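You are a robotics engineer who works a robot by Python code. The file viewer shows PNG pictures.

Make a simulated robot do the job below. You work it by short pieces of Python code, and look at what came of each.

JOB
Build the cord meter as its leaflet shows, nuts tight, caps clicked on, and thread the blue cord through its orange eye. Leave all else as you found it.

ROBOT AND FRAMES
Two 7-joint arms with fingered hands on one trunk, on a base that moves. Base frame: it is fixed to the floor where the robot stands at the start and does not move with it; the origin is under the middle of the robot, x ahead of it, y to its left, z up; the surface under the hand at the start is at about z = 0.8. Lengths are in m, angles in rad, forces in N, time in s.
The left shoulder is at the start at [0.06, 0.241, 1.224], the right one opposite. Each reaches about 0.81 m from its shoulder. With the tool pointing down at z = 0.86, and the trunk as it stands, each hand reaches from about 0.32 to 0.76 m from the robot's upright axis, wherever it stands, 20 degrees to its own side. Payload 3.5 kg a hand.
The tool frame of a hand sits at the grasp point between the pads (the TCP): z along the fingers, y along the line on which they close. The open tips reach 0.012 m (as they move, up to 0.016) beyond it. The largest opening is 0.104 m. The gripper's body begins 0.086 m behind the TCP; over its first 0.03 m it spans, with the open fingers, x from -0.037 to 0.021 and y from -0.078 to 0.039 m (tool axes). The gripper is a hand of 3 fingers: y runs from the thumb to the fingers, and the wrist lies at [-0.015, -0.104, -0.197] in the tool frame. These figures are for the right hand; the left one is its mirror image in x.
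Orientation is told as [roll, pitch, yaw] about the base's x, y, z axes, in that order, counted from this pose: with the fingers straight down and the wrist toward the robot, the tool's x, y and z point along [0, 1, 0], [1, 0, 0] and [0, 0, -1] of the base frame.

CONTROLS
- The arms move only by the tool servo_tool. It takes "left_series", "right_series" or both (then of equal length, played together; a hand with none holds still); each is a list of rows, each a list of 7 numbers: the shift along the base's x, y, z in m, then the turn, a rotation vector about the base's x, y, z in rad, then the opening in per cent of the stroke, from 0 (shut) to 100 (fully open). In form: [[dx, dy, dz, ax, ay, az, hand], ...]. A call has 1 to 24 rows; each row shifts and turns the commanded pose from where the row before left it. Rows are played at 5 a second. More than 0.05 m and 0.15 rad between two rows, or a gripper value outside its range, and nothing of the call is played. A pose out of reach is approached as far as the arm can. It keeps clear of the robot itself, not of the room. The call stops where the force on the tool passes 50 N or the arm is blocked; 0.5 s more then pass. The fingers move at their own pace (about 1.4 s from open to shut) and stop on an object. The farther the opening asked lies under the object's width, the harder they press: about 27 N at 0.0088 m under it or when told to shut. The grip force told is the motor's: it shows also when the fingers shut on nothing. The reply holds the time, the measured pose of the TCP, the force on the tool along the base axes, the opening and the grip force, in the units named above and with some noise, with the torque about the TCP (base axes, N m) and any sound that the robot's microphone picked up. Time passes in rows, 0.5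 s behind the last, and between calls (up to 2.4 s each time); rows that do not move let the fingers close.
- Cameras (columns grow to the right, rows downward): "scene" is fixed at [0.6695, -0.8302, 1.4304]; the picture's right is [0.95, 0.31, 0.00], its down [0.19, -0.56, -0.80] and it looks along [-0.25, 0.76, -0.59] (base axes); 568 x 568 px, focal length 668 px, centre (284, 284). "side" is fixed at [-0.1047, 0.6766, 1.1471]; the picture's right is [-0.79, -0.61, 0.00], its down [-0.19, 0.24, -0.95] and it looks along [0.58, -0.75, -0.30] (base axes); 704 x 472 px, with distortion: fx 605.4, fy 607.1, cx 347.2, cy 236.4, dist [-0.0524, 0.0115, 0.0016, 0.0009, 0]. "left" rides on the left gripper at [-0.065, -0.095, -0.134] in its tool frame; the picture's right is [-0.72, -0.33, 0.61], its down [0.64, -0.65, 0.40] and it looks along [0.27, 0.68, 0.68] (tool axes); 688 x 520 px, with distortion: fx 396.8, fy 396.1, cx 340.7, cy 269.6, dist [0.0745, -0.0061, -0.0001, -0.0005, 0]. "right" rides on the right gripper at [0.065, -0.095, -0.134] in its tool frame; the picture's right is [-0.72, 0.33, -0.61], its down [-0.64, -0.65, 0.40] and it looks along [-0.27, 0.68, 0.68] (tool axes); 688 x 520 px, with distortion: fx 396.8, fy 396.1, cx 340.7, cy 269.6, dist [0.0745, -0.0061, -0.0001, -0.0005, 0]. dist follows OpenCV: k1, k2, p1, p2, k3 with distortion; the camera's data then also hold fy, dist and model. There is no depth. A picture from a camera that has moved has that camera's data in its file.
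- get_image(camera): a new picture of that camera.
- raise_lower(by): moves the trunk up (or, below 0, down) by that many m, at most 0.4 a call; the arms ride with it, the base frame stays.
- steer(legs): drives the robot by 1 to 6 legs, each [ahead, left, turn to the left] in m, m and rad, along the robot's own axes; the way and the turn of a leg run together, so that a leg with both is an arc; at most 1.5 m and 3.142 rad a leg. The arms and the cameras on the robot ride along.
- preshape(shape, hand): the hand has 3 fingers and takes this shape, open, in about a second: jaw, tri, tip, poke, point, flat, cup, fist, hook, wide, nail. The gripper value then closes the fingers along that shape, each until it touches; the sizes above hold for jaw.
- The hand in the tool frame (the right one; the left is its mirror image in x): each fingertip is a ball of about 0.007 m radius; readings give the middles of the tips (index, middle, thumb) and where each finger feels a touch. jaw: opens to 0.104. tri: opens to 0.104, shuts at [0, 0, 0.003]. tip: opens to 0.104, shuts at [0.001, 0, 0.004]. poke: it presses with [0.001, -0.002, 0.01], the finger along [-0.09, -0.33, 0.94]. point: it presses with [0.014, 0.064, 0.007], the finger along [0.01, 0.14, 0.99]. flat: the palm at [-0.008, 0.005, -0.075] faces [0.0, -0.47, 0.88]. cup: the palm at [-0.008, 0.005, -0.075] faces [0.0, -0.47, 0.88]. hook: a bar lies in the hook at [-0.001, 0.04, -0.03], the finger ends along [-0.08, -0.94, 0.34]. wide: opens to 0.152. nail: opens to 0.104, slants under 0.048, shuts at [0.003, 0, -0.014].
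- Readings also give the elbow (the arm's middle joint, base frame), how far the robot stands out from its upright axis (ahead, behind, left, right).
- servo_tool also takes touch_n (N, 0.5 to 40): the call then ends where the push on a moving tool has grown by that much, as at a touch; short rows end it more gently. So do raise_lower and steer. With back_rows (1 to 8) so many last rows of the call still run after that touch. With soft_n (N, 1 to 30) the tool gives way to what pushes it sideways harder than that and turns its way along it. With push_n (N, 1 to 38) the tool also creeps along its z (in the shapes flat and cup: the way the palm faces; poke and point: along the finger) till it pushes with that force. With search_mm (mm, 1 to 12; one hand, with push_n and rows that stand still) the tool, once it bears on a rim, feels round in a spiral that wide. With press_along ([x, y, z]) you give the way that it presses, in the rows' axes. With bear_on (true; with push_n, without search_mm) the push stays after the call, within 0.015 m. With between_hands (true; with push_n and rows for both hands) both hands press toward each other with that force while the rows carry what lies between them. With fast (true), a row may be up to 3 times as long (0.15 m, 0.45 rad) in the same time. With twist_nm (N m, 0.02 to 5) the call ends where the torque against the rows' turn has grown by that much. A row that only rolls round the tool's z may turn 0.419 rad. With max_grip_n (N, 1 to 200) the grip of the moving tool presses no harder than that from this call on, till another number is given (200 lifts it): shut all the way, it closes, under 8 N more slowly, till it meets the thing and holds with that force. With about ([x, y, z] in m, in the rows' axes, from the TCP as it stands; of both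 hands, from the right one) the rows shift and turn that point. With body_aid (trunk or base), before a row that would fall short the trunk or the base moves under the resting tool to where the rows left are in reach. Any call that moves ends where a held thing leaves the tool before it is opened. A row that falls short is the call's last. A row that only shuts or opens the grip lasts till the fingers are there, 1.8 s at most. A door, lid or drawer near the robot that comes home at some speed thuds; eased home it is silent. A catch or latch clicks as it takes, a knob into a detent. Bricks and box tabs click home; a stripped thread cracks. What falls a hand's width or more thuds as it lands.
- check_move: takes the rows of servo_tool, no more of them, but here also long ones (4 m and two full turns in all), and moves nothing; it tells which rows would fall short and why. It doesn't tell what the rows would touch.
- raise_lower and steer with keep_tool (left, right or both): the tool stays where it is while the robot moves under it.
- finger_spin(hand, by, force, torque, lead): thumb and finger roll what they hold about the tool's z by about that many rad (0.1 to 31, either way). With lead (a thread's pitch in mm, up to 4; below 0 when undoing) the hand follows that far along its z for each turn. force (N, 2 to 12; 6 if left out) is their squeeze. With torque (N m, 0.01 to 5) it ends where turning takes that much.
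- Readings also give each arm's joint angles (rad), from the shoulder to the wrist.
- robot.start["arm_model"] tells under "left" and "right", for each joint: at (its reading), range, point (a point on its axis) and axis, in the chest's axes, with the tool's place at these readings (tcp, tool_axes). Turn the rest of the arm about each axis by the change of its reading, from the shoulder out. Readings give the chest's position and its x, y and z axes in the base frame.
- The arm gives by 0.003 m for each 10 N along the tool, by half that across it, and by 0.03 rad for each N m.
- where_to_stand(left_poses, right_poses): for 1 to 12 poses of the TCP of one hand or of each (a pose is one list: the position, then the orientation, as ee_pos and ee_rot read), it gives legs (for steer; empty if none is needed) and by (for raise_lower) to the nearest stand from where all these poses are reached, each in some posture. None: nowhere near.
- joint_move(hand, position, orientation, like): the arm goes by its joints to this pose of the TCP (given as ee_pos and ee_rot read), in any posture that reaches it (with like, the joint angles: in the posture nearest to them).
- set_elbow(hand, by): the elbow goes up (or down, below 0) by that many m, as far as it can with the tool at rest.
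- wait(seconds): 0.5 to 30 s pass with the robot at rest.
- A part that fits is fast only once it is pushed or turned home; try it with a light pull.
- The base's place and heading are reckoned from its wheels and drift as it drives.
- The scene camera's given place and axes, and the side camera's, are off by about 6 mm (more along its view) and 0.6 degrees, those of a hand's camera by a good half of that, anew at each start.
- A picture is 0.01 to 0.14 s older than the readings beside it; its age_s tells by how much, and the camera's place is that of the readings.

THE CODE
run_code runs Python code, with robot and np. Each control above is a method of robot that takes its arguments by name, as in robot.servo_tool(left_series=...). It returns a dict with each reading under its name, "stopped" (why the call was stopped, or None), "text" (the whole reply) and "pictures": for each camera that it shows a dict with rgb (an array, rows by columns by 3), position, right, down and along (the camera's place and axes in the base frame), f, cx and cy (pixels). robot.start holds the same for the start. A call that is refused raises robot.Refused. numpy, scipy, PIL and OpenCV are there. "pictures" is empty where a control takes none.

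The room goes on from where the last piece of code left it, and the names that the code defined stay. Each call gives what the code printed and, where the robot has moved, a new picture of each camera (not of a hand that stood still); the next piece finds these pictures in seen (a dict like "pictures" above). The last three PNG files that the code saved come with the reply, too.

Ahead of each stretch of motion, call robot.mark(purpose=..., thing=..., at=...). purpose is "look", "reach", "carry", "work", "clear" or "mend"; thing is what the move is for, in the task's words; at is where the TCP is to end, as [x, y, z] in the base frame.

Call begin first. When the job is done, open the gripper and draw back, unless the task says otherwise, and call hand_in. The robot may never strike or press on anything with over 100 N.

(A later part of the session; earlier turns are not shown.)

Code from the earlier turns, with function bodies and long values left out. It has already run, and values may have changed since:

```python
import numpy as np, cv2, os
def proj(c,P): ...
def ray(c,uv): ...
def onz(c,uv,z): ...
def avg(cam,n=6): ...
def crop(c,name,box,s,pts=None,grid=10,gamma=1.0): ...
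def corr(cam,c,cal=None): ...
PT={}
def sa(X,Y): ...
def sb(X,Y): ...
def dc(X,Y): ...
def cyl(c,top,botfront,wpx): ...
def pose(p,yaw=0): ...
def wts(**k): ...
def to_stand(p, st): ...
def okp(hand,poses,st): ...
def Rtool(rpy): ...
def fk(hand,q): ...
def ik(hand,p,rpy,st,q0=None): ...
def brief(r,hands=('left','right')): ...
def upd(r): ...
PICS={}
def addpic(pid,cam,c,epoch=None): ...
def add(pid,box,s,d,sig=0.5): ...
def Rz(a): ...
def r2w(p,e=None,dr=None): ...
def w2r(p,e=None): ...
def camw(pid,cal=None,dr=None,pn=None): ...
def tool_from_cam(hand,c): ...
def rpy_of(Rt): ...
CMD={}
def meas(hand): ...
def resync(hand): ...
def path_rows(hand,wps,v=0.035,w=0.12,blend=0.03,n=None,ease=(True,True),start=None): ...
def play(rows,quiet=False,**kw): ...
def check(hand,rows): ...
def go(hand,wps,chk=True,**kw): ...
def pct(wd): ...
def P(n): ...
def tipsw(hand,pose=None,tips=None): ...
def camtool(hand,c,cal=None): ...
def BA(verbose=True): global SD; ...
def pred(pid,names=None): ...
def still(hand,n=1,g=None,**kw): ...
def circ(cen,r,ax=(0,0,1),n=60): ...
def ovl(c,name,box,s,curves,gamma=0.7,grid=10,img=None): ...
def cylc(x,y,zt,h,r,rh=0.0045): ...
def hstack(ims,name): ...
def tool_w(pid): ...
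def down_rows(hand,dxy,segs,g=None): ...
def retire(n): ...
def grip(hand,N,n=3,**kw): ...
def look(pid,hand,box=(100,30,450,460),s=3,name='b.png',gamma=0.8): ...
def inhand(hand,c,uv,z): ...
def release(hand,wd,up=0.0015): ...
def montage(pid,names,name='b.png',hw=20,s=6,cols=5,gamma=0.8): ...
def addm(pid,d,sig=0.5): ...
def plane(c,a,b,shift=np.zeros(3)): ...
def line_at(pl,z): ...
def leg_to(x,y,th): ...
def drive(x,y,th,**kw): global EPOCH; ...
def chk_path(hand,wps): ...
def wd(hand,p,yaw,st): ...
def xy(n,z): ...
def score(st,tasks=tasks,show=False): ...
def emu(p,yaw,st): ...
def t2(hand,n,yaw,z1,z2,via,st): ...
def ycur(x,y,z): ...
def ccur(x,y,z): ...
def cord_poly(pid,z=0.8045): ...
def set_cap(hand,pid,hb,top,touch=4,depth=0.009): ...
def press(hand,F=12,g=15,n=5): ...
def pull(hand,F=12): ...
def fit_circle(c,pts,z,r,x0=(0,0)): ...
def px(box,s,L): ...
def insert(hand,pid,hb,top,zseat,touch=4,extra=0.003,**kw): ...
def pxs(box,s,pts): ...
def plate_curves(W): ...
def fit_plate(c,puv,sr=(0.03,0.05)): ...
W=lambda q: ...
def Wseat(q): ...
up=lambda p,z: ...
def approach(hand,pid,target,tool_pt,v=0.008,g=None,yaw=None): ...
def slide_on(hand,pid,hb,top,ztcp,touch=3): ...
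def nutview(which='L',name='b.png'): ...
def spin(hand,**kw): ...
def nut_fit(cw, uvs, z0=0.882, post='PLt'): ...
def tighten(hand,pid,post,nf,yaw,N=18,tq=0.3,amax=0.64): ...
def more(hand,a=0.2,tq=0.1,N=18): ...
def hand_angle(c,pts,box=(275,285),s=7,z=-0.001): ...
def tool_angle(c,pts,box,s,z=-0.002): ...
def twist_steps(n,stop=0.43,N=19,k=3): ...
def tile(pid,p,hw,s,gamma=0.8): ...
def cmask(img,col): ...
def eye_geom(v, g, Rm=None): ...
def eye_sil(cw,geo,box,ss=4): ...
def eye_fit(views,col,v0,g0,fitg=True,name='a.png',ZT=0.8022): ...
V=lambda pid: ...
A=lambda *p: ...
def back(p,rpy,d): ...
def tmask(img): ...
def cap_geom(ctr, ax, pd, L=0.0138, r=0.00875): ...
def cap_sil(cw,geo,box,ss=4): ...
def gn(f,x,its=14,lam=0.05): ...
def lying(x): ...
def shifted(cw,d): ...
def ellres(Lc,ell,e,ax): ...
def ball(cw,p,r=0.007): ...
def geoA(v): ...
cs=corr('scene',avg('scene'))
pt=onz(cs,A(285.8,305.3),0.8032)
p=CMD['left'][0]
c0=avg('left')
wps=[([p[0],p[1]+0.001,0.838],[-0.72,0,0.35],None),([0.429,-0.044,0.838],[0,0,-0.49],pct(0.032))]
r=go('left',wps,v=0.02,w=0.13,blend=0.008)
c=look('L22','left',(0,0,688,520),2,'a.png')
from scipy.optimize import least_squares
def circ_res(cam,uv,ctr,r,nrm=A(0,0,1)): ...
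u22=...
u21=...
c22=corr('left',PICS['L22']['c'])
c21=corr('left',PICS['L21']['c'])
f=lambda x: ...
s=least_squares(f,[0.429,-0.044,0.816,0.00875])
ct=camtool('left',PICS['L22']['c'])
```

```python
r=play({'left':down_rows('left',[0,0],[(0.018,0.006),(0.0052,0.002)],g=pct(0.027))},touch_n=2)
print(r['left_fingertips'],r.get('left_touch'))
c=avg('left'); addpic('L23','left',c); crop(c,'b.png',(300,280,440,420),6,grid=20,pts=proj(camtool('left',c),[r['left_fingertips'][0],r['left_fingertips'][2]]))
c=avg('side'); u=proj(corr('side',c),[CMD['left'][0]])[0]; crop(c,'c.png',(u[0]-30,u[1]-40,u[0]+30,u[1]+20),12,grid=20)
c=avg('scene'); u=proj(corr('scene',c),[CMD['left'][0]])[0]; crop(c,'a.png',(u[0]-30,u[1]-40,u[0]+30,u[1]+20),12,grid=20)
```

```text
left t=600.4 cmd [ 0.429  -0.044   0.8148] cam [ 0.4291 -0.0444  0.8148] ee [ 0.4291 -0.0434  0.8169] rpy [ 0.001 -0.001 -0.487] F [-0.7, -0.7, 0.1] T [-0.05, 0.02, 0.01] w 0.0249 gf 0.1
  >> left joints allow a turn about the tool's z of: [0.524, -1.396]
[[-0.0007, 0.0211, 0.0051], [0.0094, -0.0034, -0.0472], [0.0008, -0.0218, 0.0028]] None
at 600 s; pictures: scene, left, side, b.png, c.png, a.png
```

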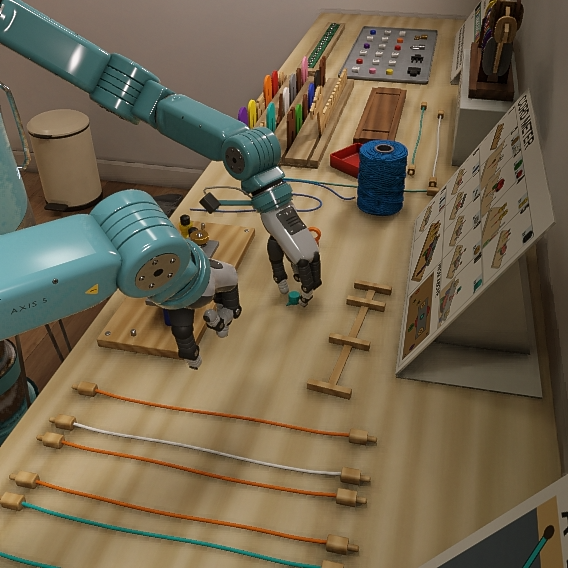

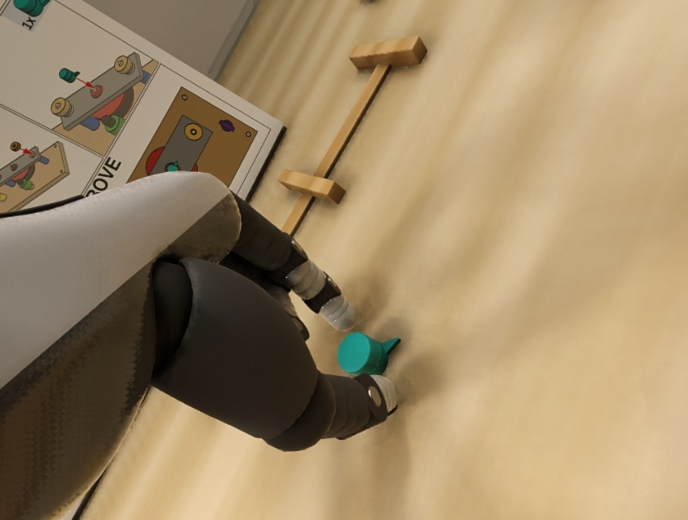

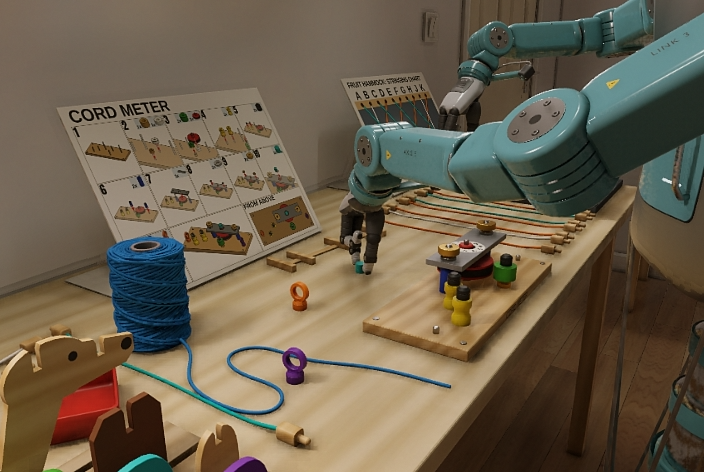

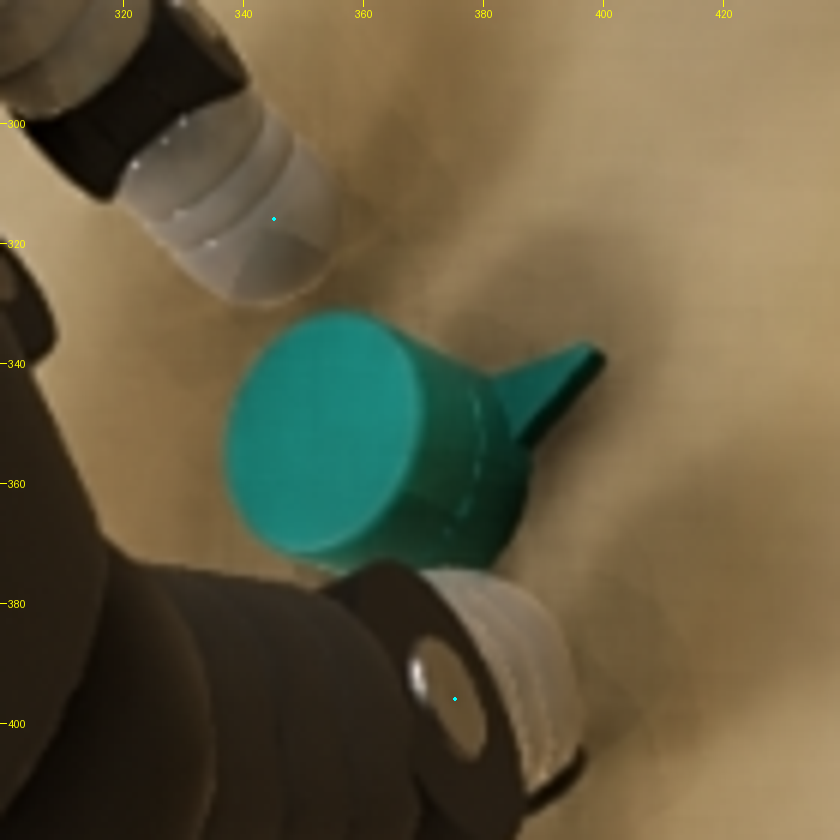

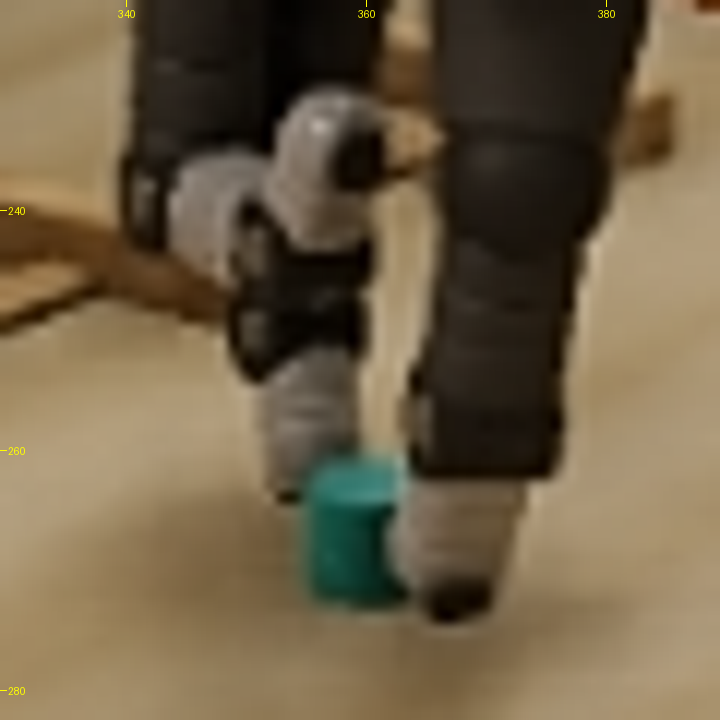

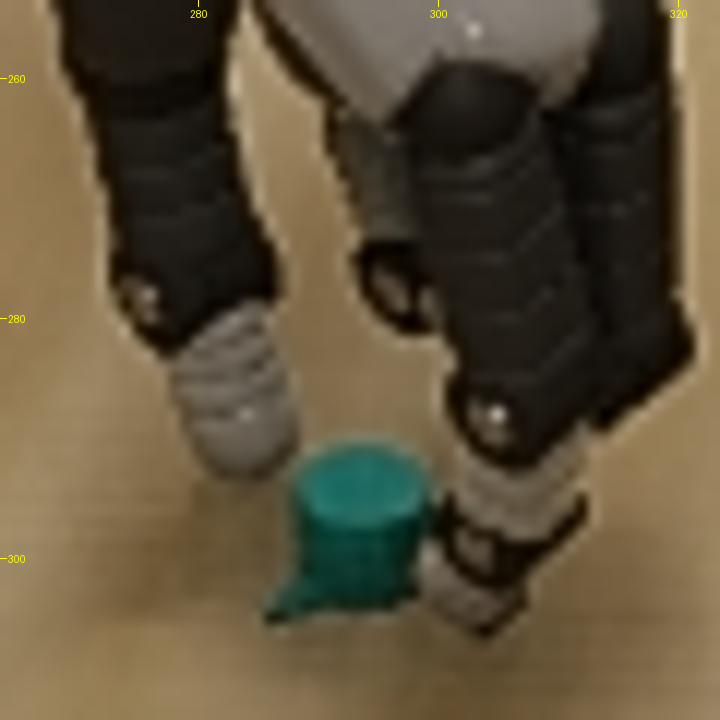

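```python
u23=pxs((300,280),6,[(340,311),(280,331),(238,390),(225,450),(240,512),(300,552),(360,532),(405,478),(423,410),(410,357),(380,323)])
ct=camtool('left',PICS['L23']['c'])
for z in(-0.003,-0.0015,0.0):
    s1=least_squares(lambda x:circ_res(ct,u23,A(x[0],x[1],z),x[2])*1e3,[0,0,0.00875]); print(z,s1.x,np.std(s1.fun))
ub=pxs((300,280),6,[(259,226)])[0]
for z in(0.004,0.005): print('index ball',np.ravel(onz(ct,ub,z)))
cs=corr('side',avg('side')); u=proj(cs,[CMD['left'][0]])[0]; print(u)
Rt=CMD['left'][1]; p=CMD['left'][0]
print(proj(cs,[p+Rt@A(-0.0007,0.0211,0.0045),p+Rt@A(0.0003,-0.0218,0.003),p+Rt@A(0,0,0.003),p+Rt@A(0.001,0,0.003),p+Rt@A(0,0.001,0.003)]))
cs=corr('scene',avg('scene'))
print(proj(cs,[p+Rt@A(-0.0007,0.0211,0.0045),p+Rt@A(0.0003,-0.0218,0.003),p+Rt@A(0,0,-0.0014),p+Rt@A(0.001,0,-0.0014),p+Rt@A(0,0.001,-0.0014)]))
```

```text
-0.003 [-0.0009 -0.0025  0.0085] 0.08311526180429556
-0.0015 [-0.0002 -0.0015  0.0086] 0.08406466212472968
0.0 [ 0.0005 -0.0005  0.0087] 0.08501406244516334
index ball [0.0002 0.0207 0.004 ]
index ball [0.0007 0.0215 0.005 ]
[359.9565 263.4259]
[[354.7604 261.7929]
 [365.75   269.7901]
 [359.9409 265.2122]
 [359.3677 265.3021]
 [359.6721 265.0078]]
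[[303.4127 302.2988]
 [284.6512 289.4509]
 [294.1647 293.2139]
 [294.6213 292.9431]
 [294.6143 293.4887]]
at 600 s; pictures: none, as the robot has not moved
```

```python
r=grip('left',6,n=3)
c=avg('left',3); crop(c,'a.png',(300,280,440,420),6,grid=20)
r=play({'left':[[0,0,0.003,0,0,0,0],[0,0,0.006,0,0,0,0],[0,0,0.008,0,0,0,0]]}); print(r['left_fingertips'],r.get('left_touch'))
c=avg('left',3); crop(c,'b.png',(300,280,440,420),6,grid=20)
```

```text
left t=602.1 cmd [ 0.429  -0.044   0.8148] cam [ 0.4292 -0.0444  0.8145] ee [ 0.4293 -0.0434  0.8166] rpy [ 0.002 -0.001 -0.487] F [0.6, -0.5, 0.5] T [0.0, 0.02, 0.01] w 0.0101 gf 5.7
  >> left joints allow a turn about the tool's z of: [0.524, -1.396]
[[-0.0006, 0.0114, 0.0053], [0.0075, -0.0025, -0.054], [0.0001, -0.0155, 0.0029]] [[0.0001, 0.0082, 0.0048], None, [0.0002, -0.0084, 0.0024]]
left t=603.1 cmd [ 0.429  -0.044   0.8318] cam [ 0.4279 -0.0457  0.8316] ee [ 0.4298 -0.0429  0.8343] rpy [ 0.001  0.001 -0.487] F [0.0, -0.4, -0.1] T [-0.02, -0.01, 0.03] w 0.0101 gf 5.3
  >> left joints allow a turn about the tool's z of: [0.524, -1.396]
[[-0.0006, 0.0114, 0.0053], [0.0081, -0.0015, -0.0598], [0.0001, -0.0155, 0.0029]] [[0.0002, 0.0075, 0.004], None, [0.0002, -0.0085, 0.0034]]
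at 603 s; pictures: scene, left, side, a.png, b.png
```

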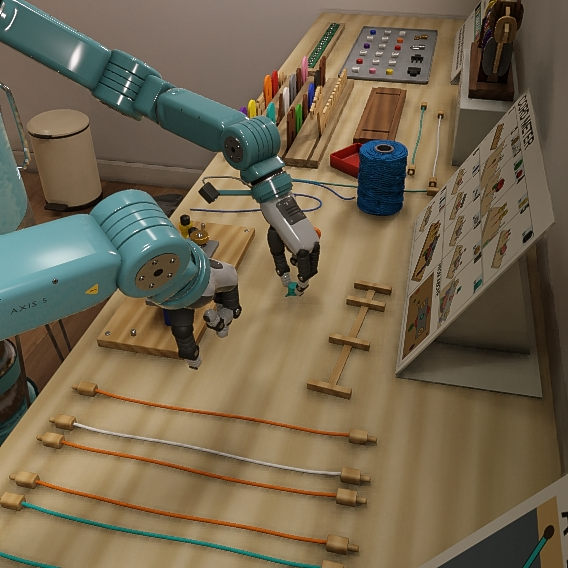

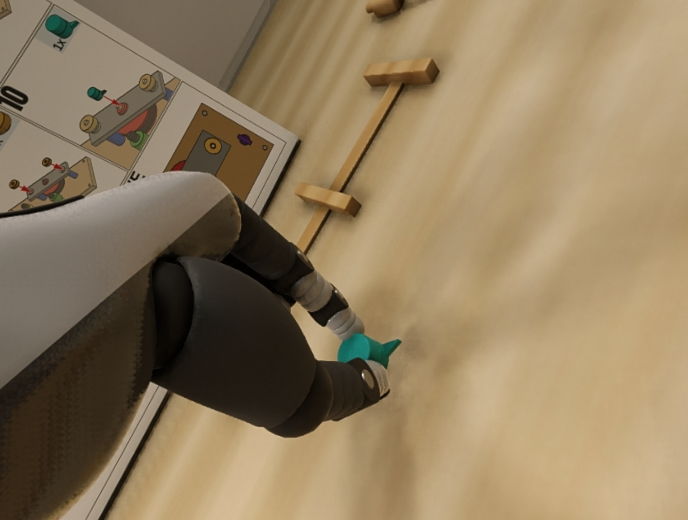

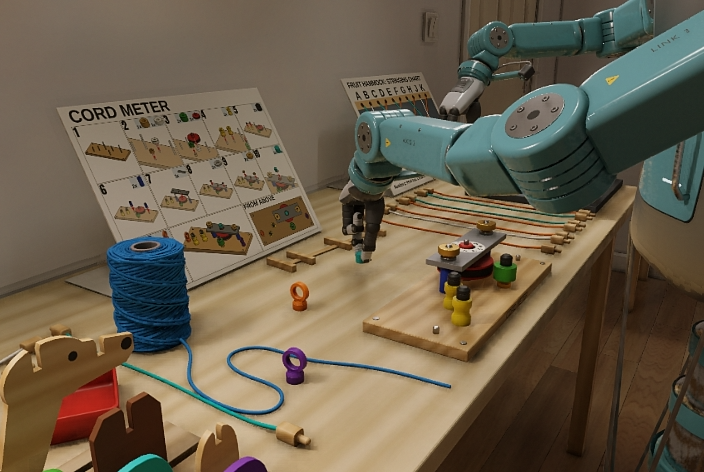

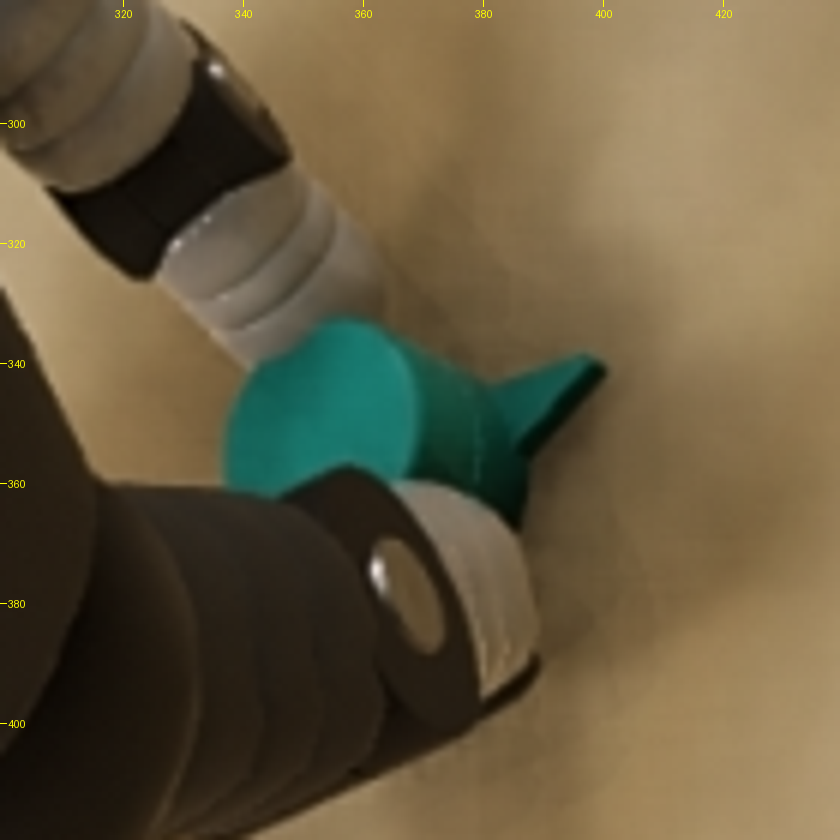

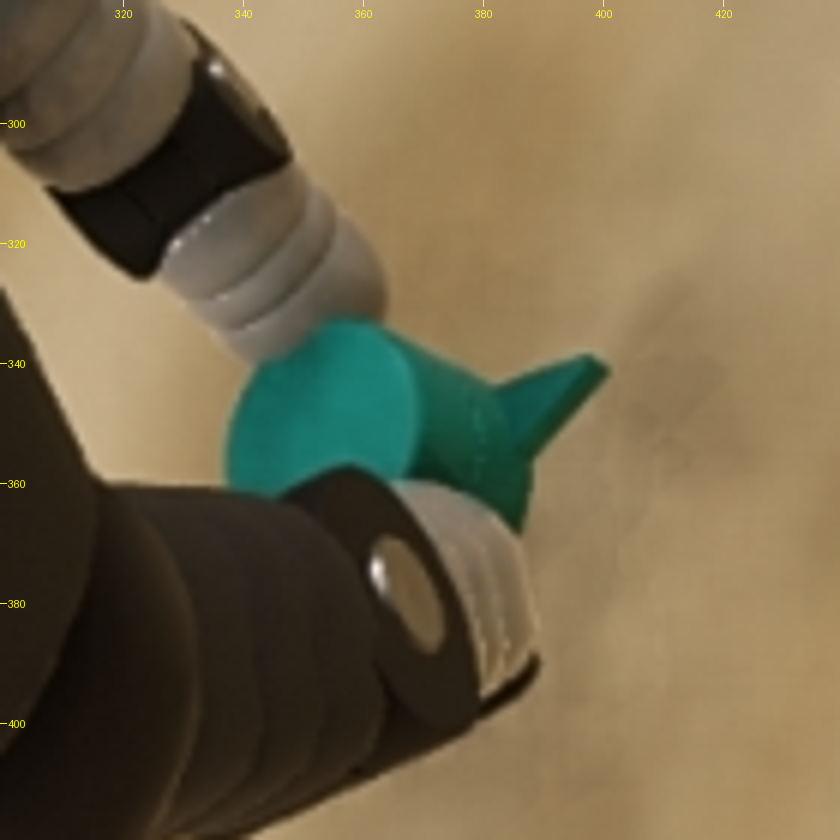

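```python
hub=P('hub'); print(hub)
robot.mark(purpose='carry',thing='teal pointer cap',at=[float(hub[0]),float(hub[1]),0.883])
wps=[([0.415,-0.048,0.885],-0.38,None),([0.33,-0.07,0.908],-0.05,None),([hub[0]+0.0015,hub[1],0.904],0.09,None)]
print(chk_path('left',[(w[0],w[1]) for w in wps]+[([hub[0],hub[1],0.88],0.09)]))
r=go('left',wps,v=0.022,w=0.1,blend=0.02,max_grip_n=6)
print(r['left_fingertips'],r.get('left_touch'))
c=look('L24','left',(0,0,688,520),2,'a.png')
crop(c,'b.png',(300,280,440,420),6,grid=20,pts=list(pred('L24',['hub']).values()))
```

```text
[ 0.271  -0.0865  0.8756]
every row is in reach
left t=606.0 cmd [ 0.2725 -0.0865  0.904 ] cam [ 0.2714 -0.0875  0.9051] ee [ 0.2723 -0.088   0.9064] rpy [0.003 0.    0.095] F [0.9, -0.1, 0.2] T [0.02, -0.03, 0.0] w 0.0093 gf 5.2
  >> left joints allow a turn about the tool's z of: [4.014, -0.524]
[[-0.0006, 0.0114, 0.0053], [0.0081, -0.0015, -0.0598], [-0.0002, -0.015, 0.0031]] [[0.0005, 0.0082, 0.0047], None, [-0.0002, -0.0107, 0.0031]]
{'bFL': [416, 967], 'lBL': [526, 342], 'lBR': [705, 147], 'lTL': [445, 263], 'lTR': [624, 51], 'scFL': [438, 978], 'Gb': [1020, 1019], 'Gt': [952, 1017], 'PLb': [725, 895], 'PLt': [569, 869], 'PRb': [1124, 623], 'PRt': [1041, 513], 'Wb': [887, 783], 'Wt': [809, 748], 'bFR': [1197, 368], 'scFR': [1181, 421], 'orange': [399, 714], 'hub': [778, 736], 'Gc': [939, 1016]}
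at 606 s; pictures: scene, left, side, a.png, b.png
```

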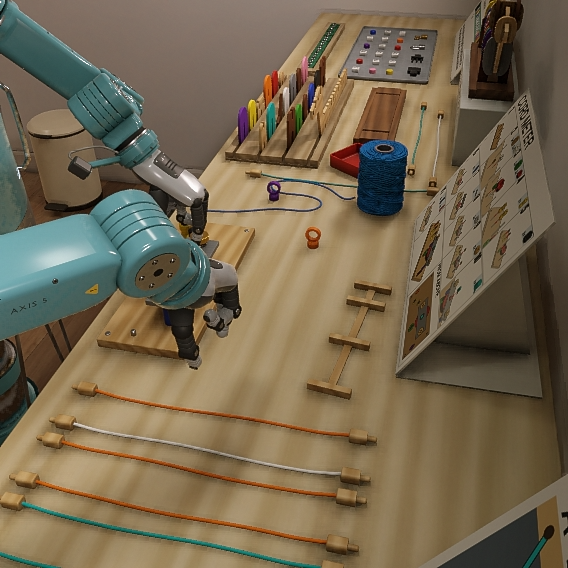

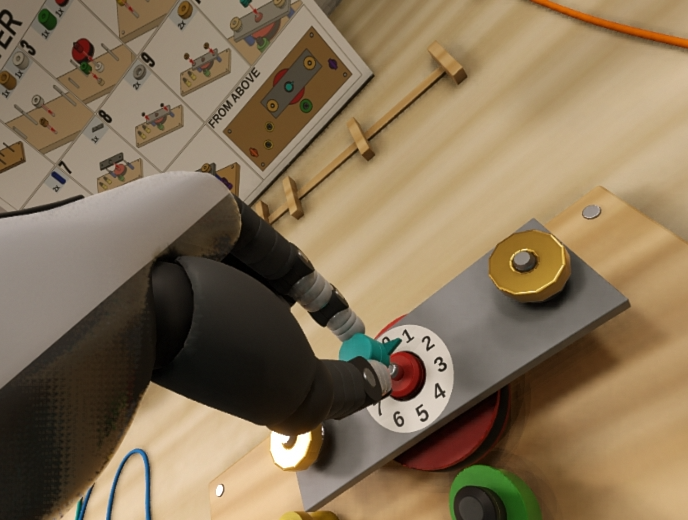

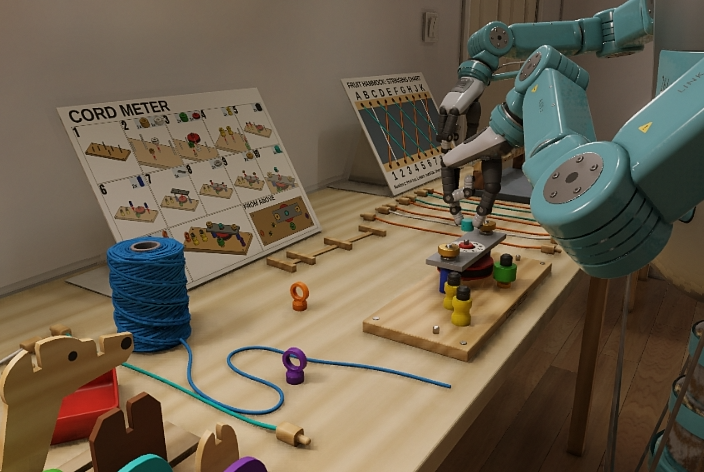

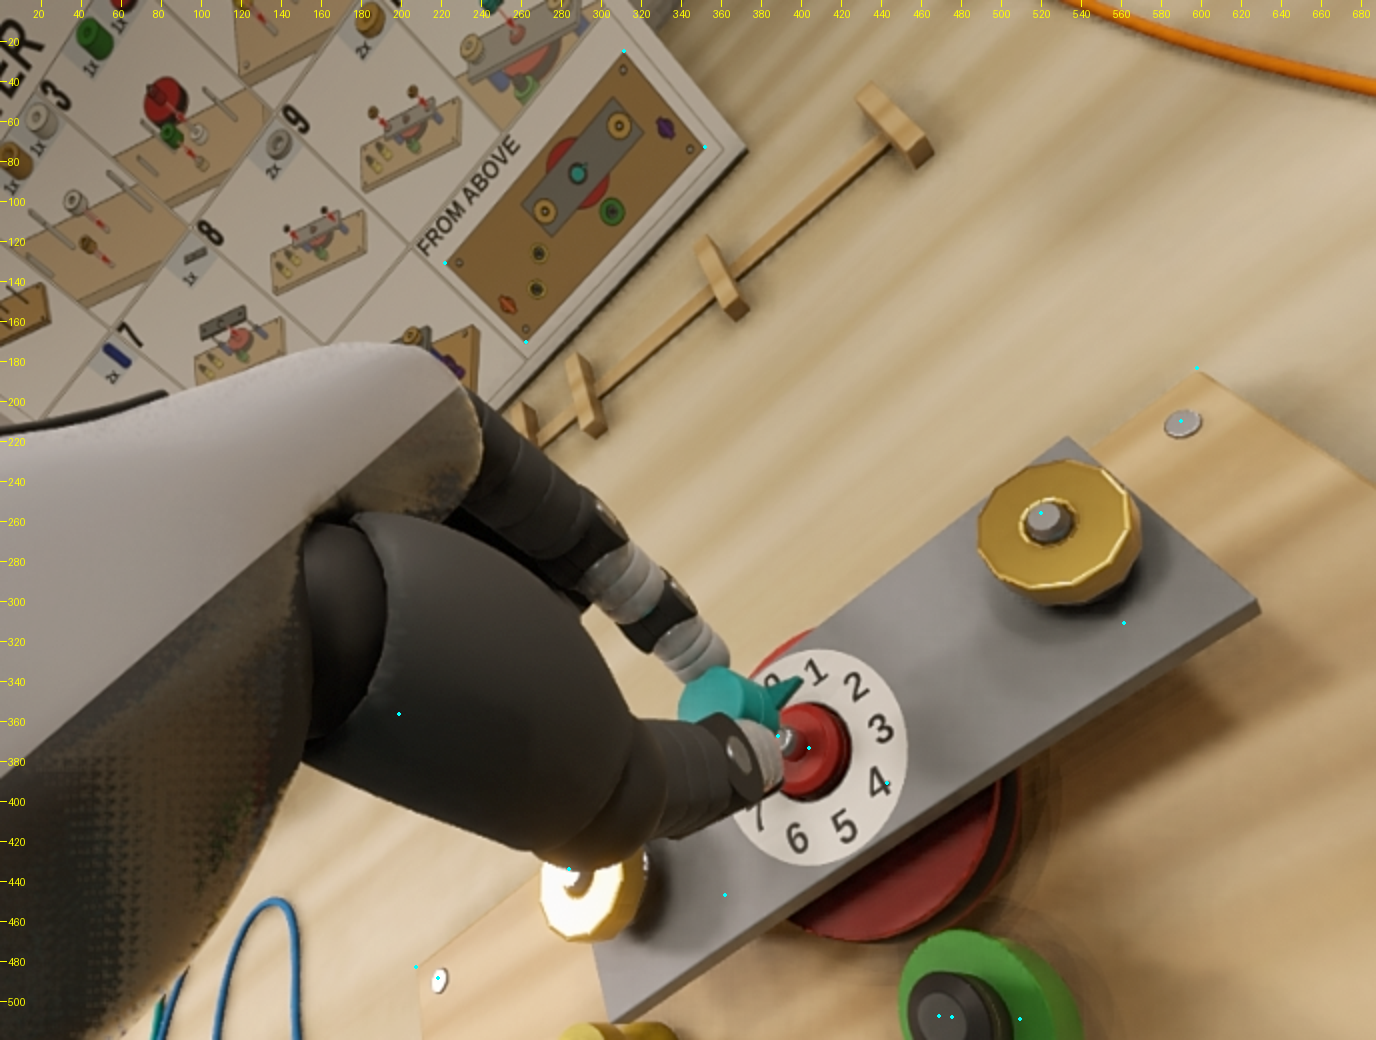

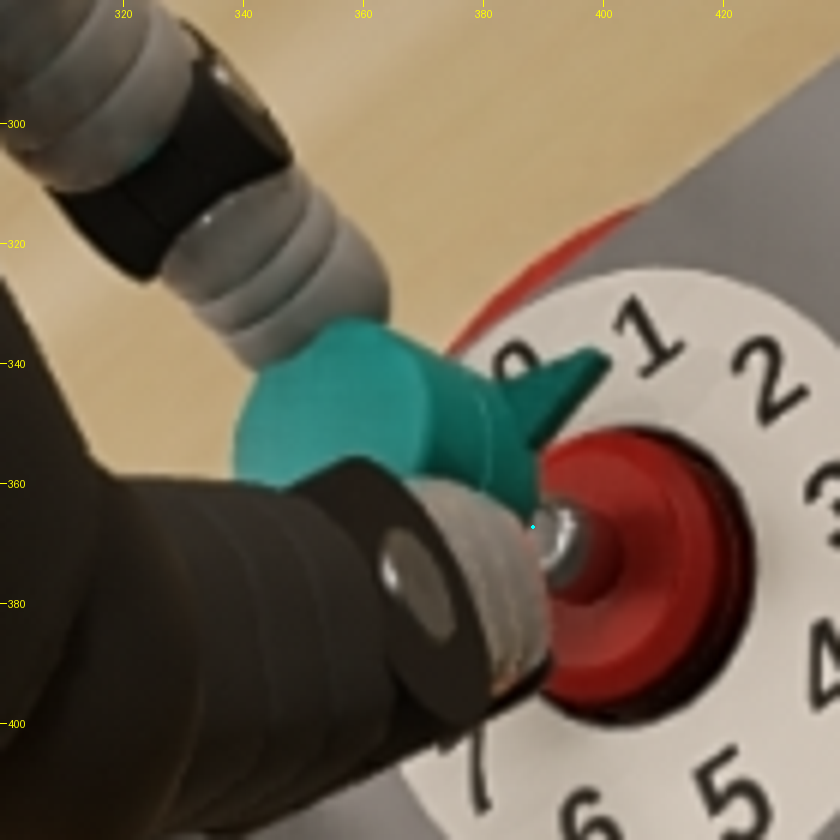

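```python
montage('L24',['scFL','scFR','PLt','PRt','hub','Gc','lBL','lTL','lBR','lTR'],'a.png',hw=20,s=6)
c=avg('side'); addpic('S24','side',c); u=proj(corr('side',c),[PT['hub']])[0]; crop(c,'c.png',(u[0]-30,u[1]-40,u[0]+30,u[1]+20),14,grid=10,pts=[u]); print(u)
```

```text
[466.1885 239.2436]
at 606 s; pictures: a.png, c.png
```

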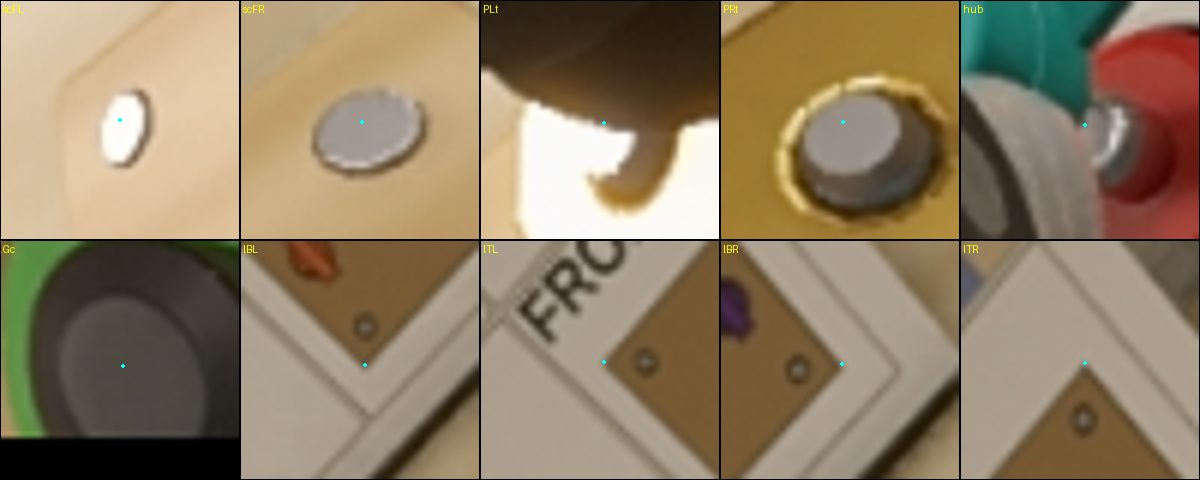

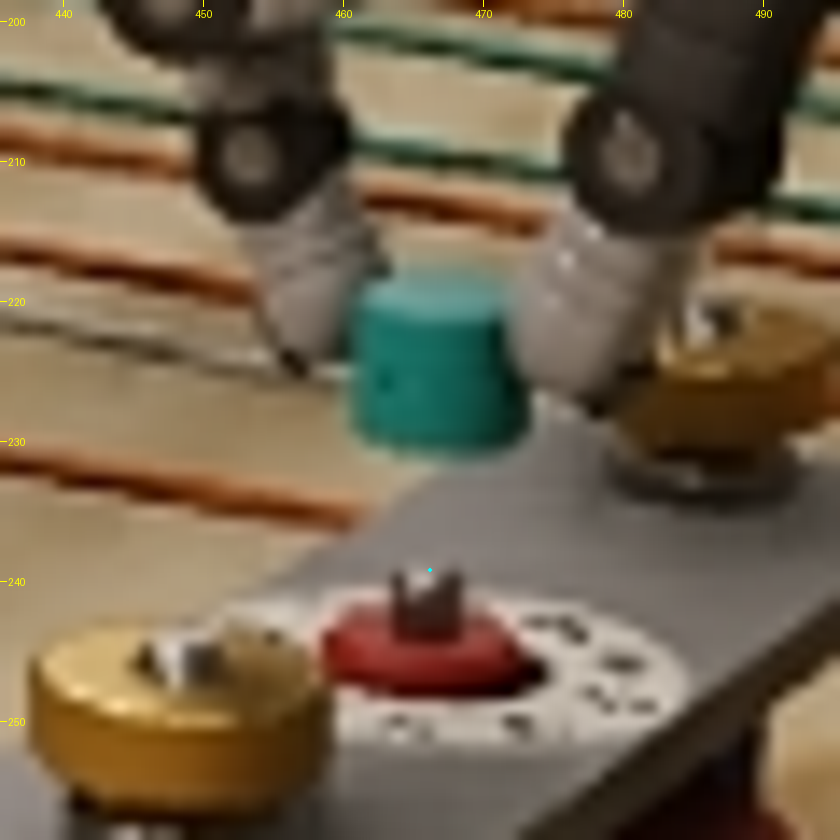

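```python
addm('L24',dict(scFL=(123,127),scFR=(368,130),PRt=(852,133),lBL=(365,366),lTL=(604,362),lBR=(843,366),lTR=(1085,365)))
addm('L24',dict(Gc=(133,372)),sig=1.0)
BA()
pw,Rw=tool_w('L24'); print(pw,rpy_of(Rw),PT['hub'])
c=PICS['L24']['c']; ct=camtool('left',c)
ut=pxs((300,280),6,[(234,445),(243,410),(355,319),(392,333),(422,375),(432,420),(425,465)])
for z in(-0.0015,-0.0005,0.0005):
    s1=least_squares(lambda x:circ_res(ct,ut,A(x[0],x[1],z),0.00868)*1e3,[0,0]); print(z,s1.x,np.std(s1.fun))
# hub top (red) rim, and bottom rim of the cap
th=np.linspace(0,2*np.pi,60)
hb=A(0.0,-0.0022,0.0135)
cw=camw('L24')
pts=np.r_[proj(ct,hb+0.0092*np.c_[np.cos(th),np.sin(th),0*th]),proj(cw,PT['hub']+0.003*np.c_[np.cos(th),np.sin(th),0*th]),proj(cw,PT['hub']-[0,0,0.0066]+0.0085*np.c_[np.cos(th),np.sin(th),0*th])]
crop(c,'b.png',(320,310,440,410),8,grid=20,pts=pts)
print('shift',PT['hub']-(pw+Rw@hb))
cs=corr('side',PICS['S24']['c']); print(proj(cs,[pw+Rw@hb,PT['hub'],[*PT['hub'][:2],(pw+Rw@hb)[2]]]))
```

```text
left [-0.0018 -0.0015  0.0019  0.0053 -0.0046  0.0004] +- [0.0004 0.0003 0.0006 0.0009 0.001  0.0009]
right [-0.0031  0.0037  0.0054  0.0035 -0.0007  0.0041] +- [0.0003 0.0003 0.0004 0.0007 0.0007 0.0007]
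drift [-0.0007 -0.0019 -0.0003] +- [0.0008 0.0009 0.0011] rms 0.54 []
[ 0.2715 -0.0895  0.9054] [0.003  0.0009 0.0942] [ 0.2704 -0.0886  0.8755]
-0.0015 [-0.0005 -0.0026] 0.06458036720619446
-0.0005 [-0.     -0.0019] 0.0615889565829789
0.0005 [ 0.0004 -0.0012] 0.07391513611858049
shift [ 0.0011  0.0011 -0.0163]
[[467.9488 228.4211]
 [466.1866 239.2424]
 [466.8797 228.4613]]
at 606 s; pictures: b.png
```

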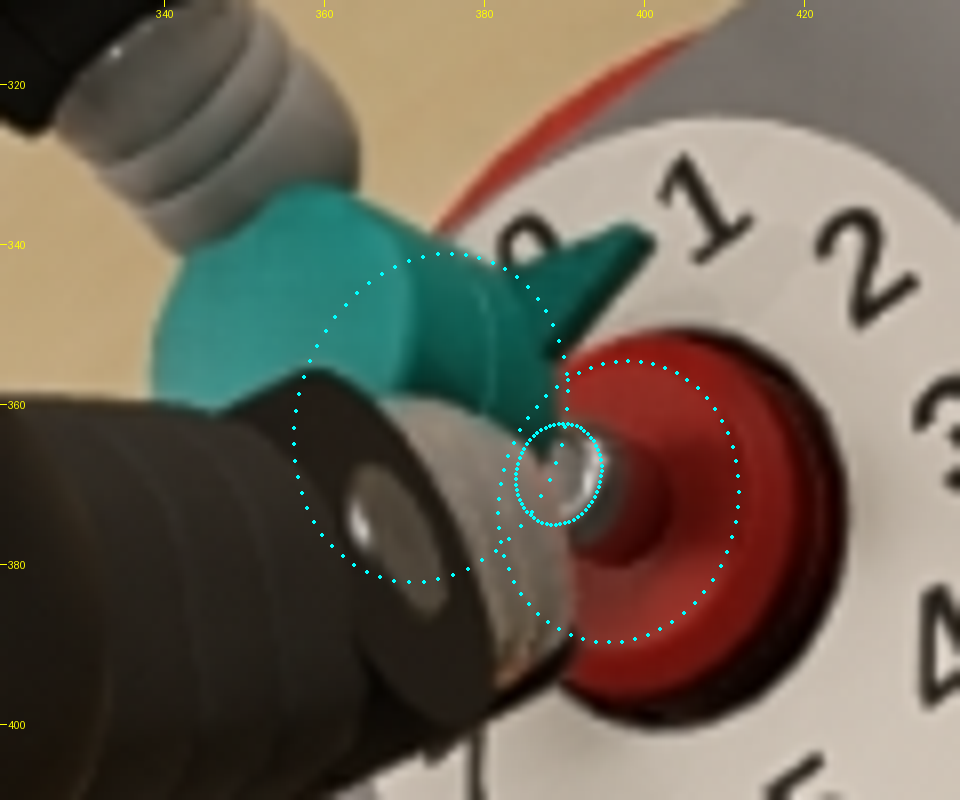

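```python
hb=A(0.0003,-0.0014,0.0135)
r,past=set_cap('left','L24',hb,PT['hub'],touch=3.5,depth=0.009)
c=avg('left',3); crop(c,'b.png',(300,280,440,420),6,grid=20)
c=avg('side'); u=proj(corr('side',c),[PT['hub']])[0]; crop(c,'c.png',(u[0]-30,u[1]-40,u[0]+30,u[1]+20),14,grid=10,pts=[u])
```

```text
shift [ 0.0004  0.0008 -0.0163]
left t=609.5 cmd [ 0.2729 -0.0858  0.8787] cam [ 0.271  -0.0878  0.884 ] ee [ 0.2723 -0.0873  0.8838] rpy [0.002 0.003 0.092] F [-0.8, -0.5, 0.6] T [0.04, 0.02, -0.01] w 0.0112 gf 5.8
STOPPED: stopped in row 15 (left hand): the force on the tool changed by as much as was asked; the commanded pose now lies on the row's line, as far along as the tool got
  >> left joints allow a turn about the tool's z of: [4.014, -0.698] | heard: snap | stopped in row 15 (left hand): the force on the tool changed by as much as was asked; the commanded pose now lies on the row's line, as far along as the tool got
past pin top 0.005645230164596948 [[0.0002, 0.012, 0.0052], [0.0081, -0.0015, -0.0598], [-0.0002, -0.015, 0.0031]] [[0.0003, 0.0065, 0.0036], None, [-0.0002, -0.0101, 0.0039]]
at 610 s; pictures: scene, left, side, b.png, c.png
```

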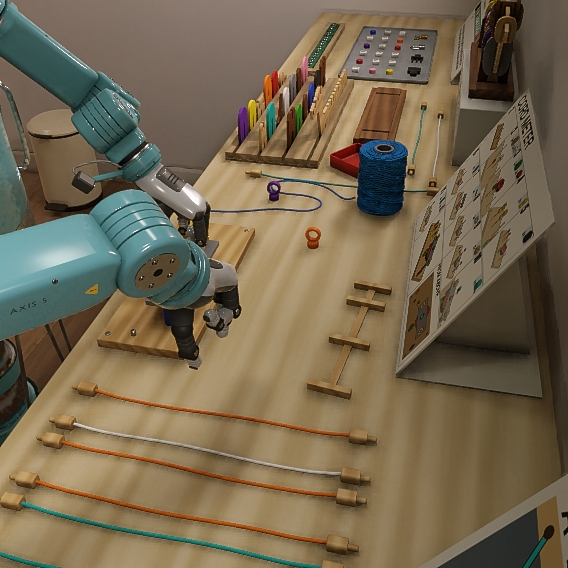

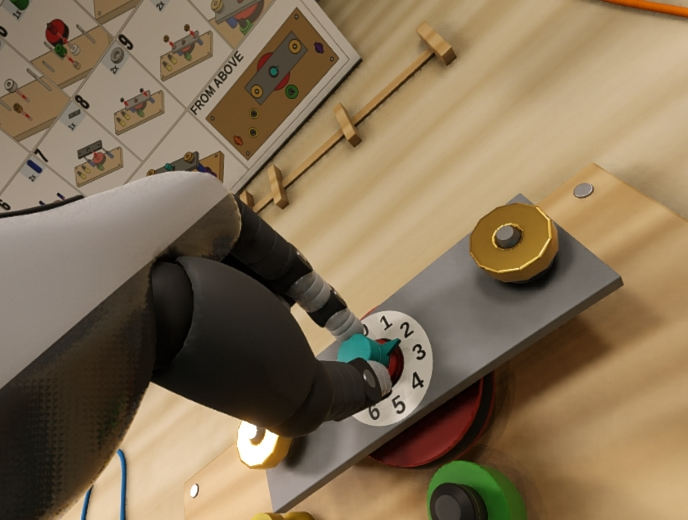

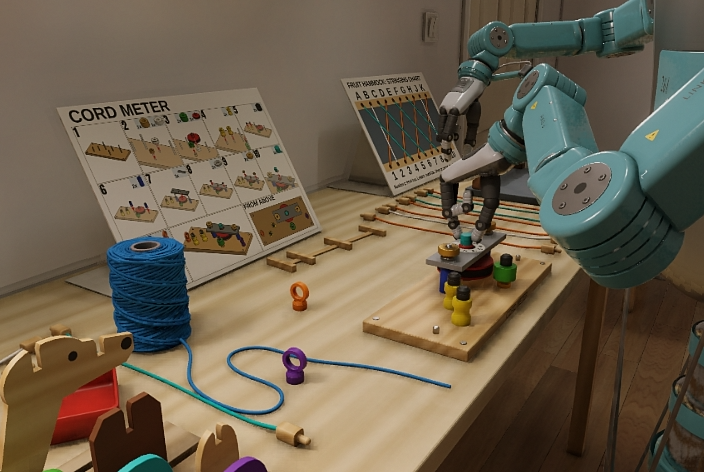

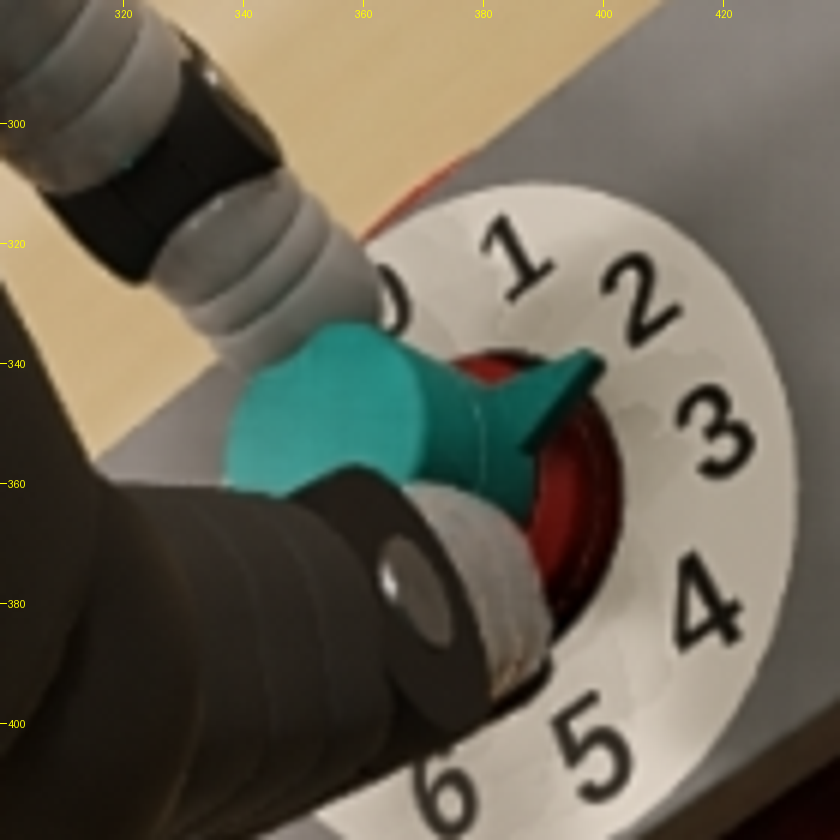

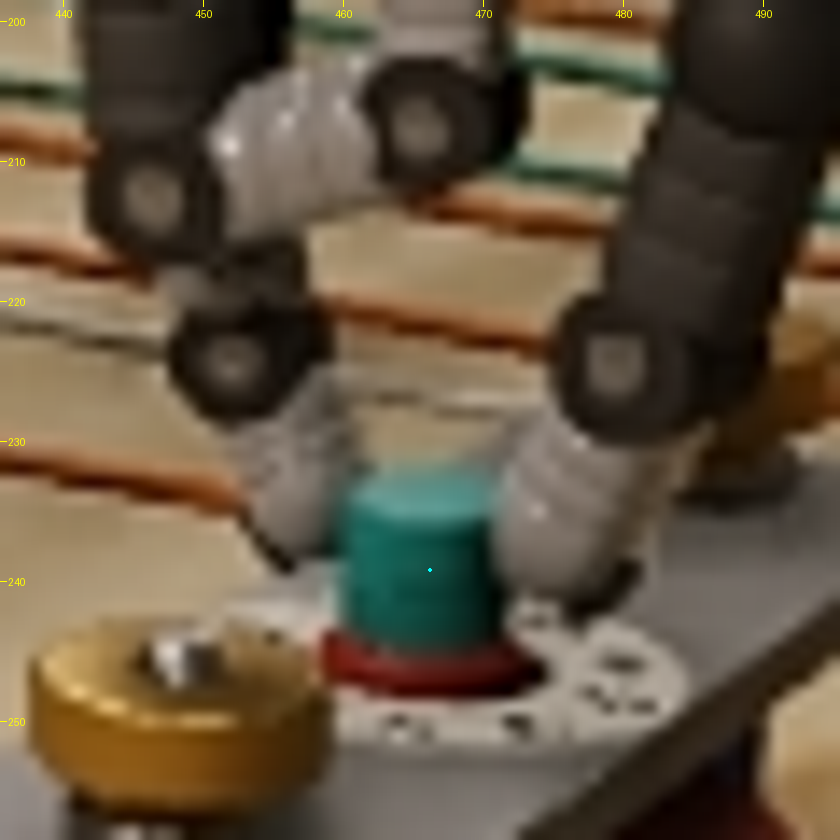

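```python
robot.mark(purpose='work',thing='teal pointer cap',at=[0.271,-0.0875,0.888])
r=play({'left':[[0,0,0.001,0,0,0,0]]*6+[[0,0,0,0,0,0,0]]*3},max_grip_n=8)
print(r['left_fingertips'],r.get('left_touch'))
c=avg('side'); u=proj(corr('side',c),[PT['hub']])[0]; crop(c,'c.png',(u[0]-30,u[1]-40,u[0]+30,u[1]+20),14,grid=10,pts=[u])
```

```text
left t=611.4 cmd [ 0.271  -0.0878  0.89  ] cam [ 0.2716 -0.0865  0.8879] ee [ 0.2732 -0.0866  0.8886] rpy [0.    0.002 0.091] F [0.3, -0.4, -0.8] T [-0.01, -0.01, 0.03] w 0.0090 gf 7.7
  >> left joints allow a turn about the tool's z of: [4.014, -0.524]
[[-0.0012, 0.0118, 0.0054], [0.0081, -0.0015, -0.0598], [-0.0002, -0.015, 0.0031]] [[0.0004, 0.0072, 0.0052], None, [-0.0005, -0.0093, 0.0042]]
at 611 s; pictures: scene, left, side, c.png
```

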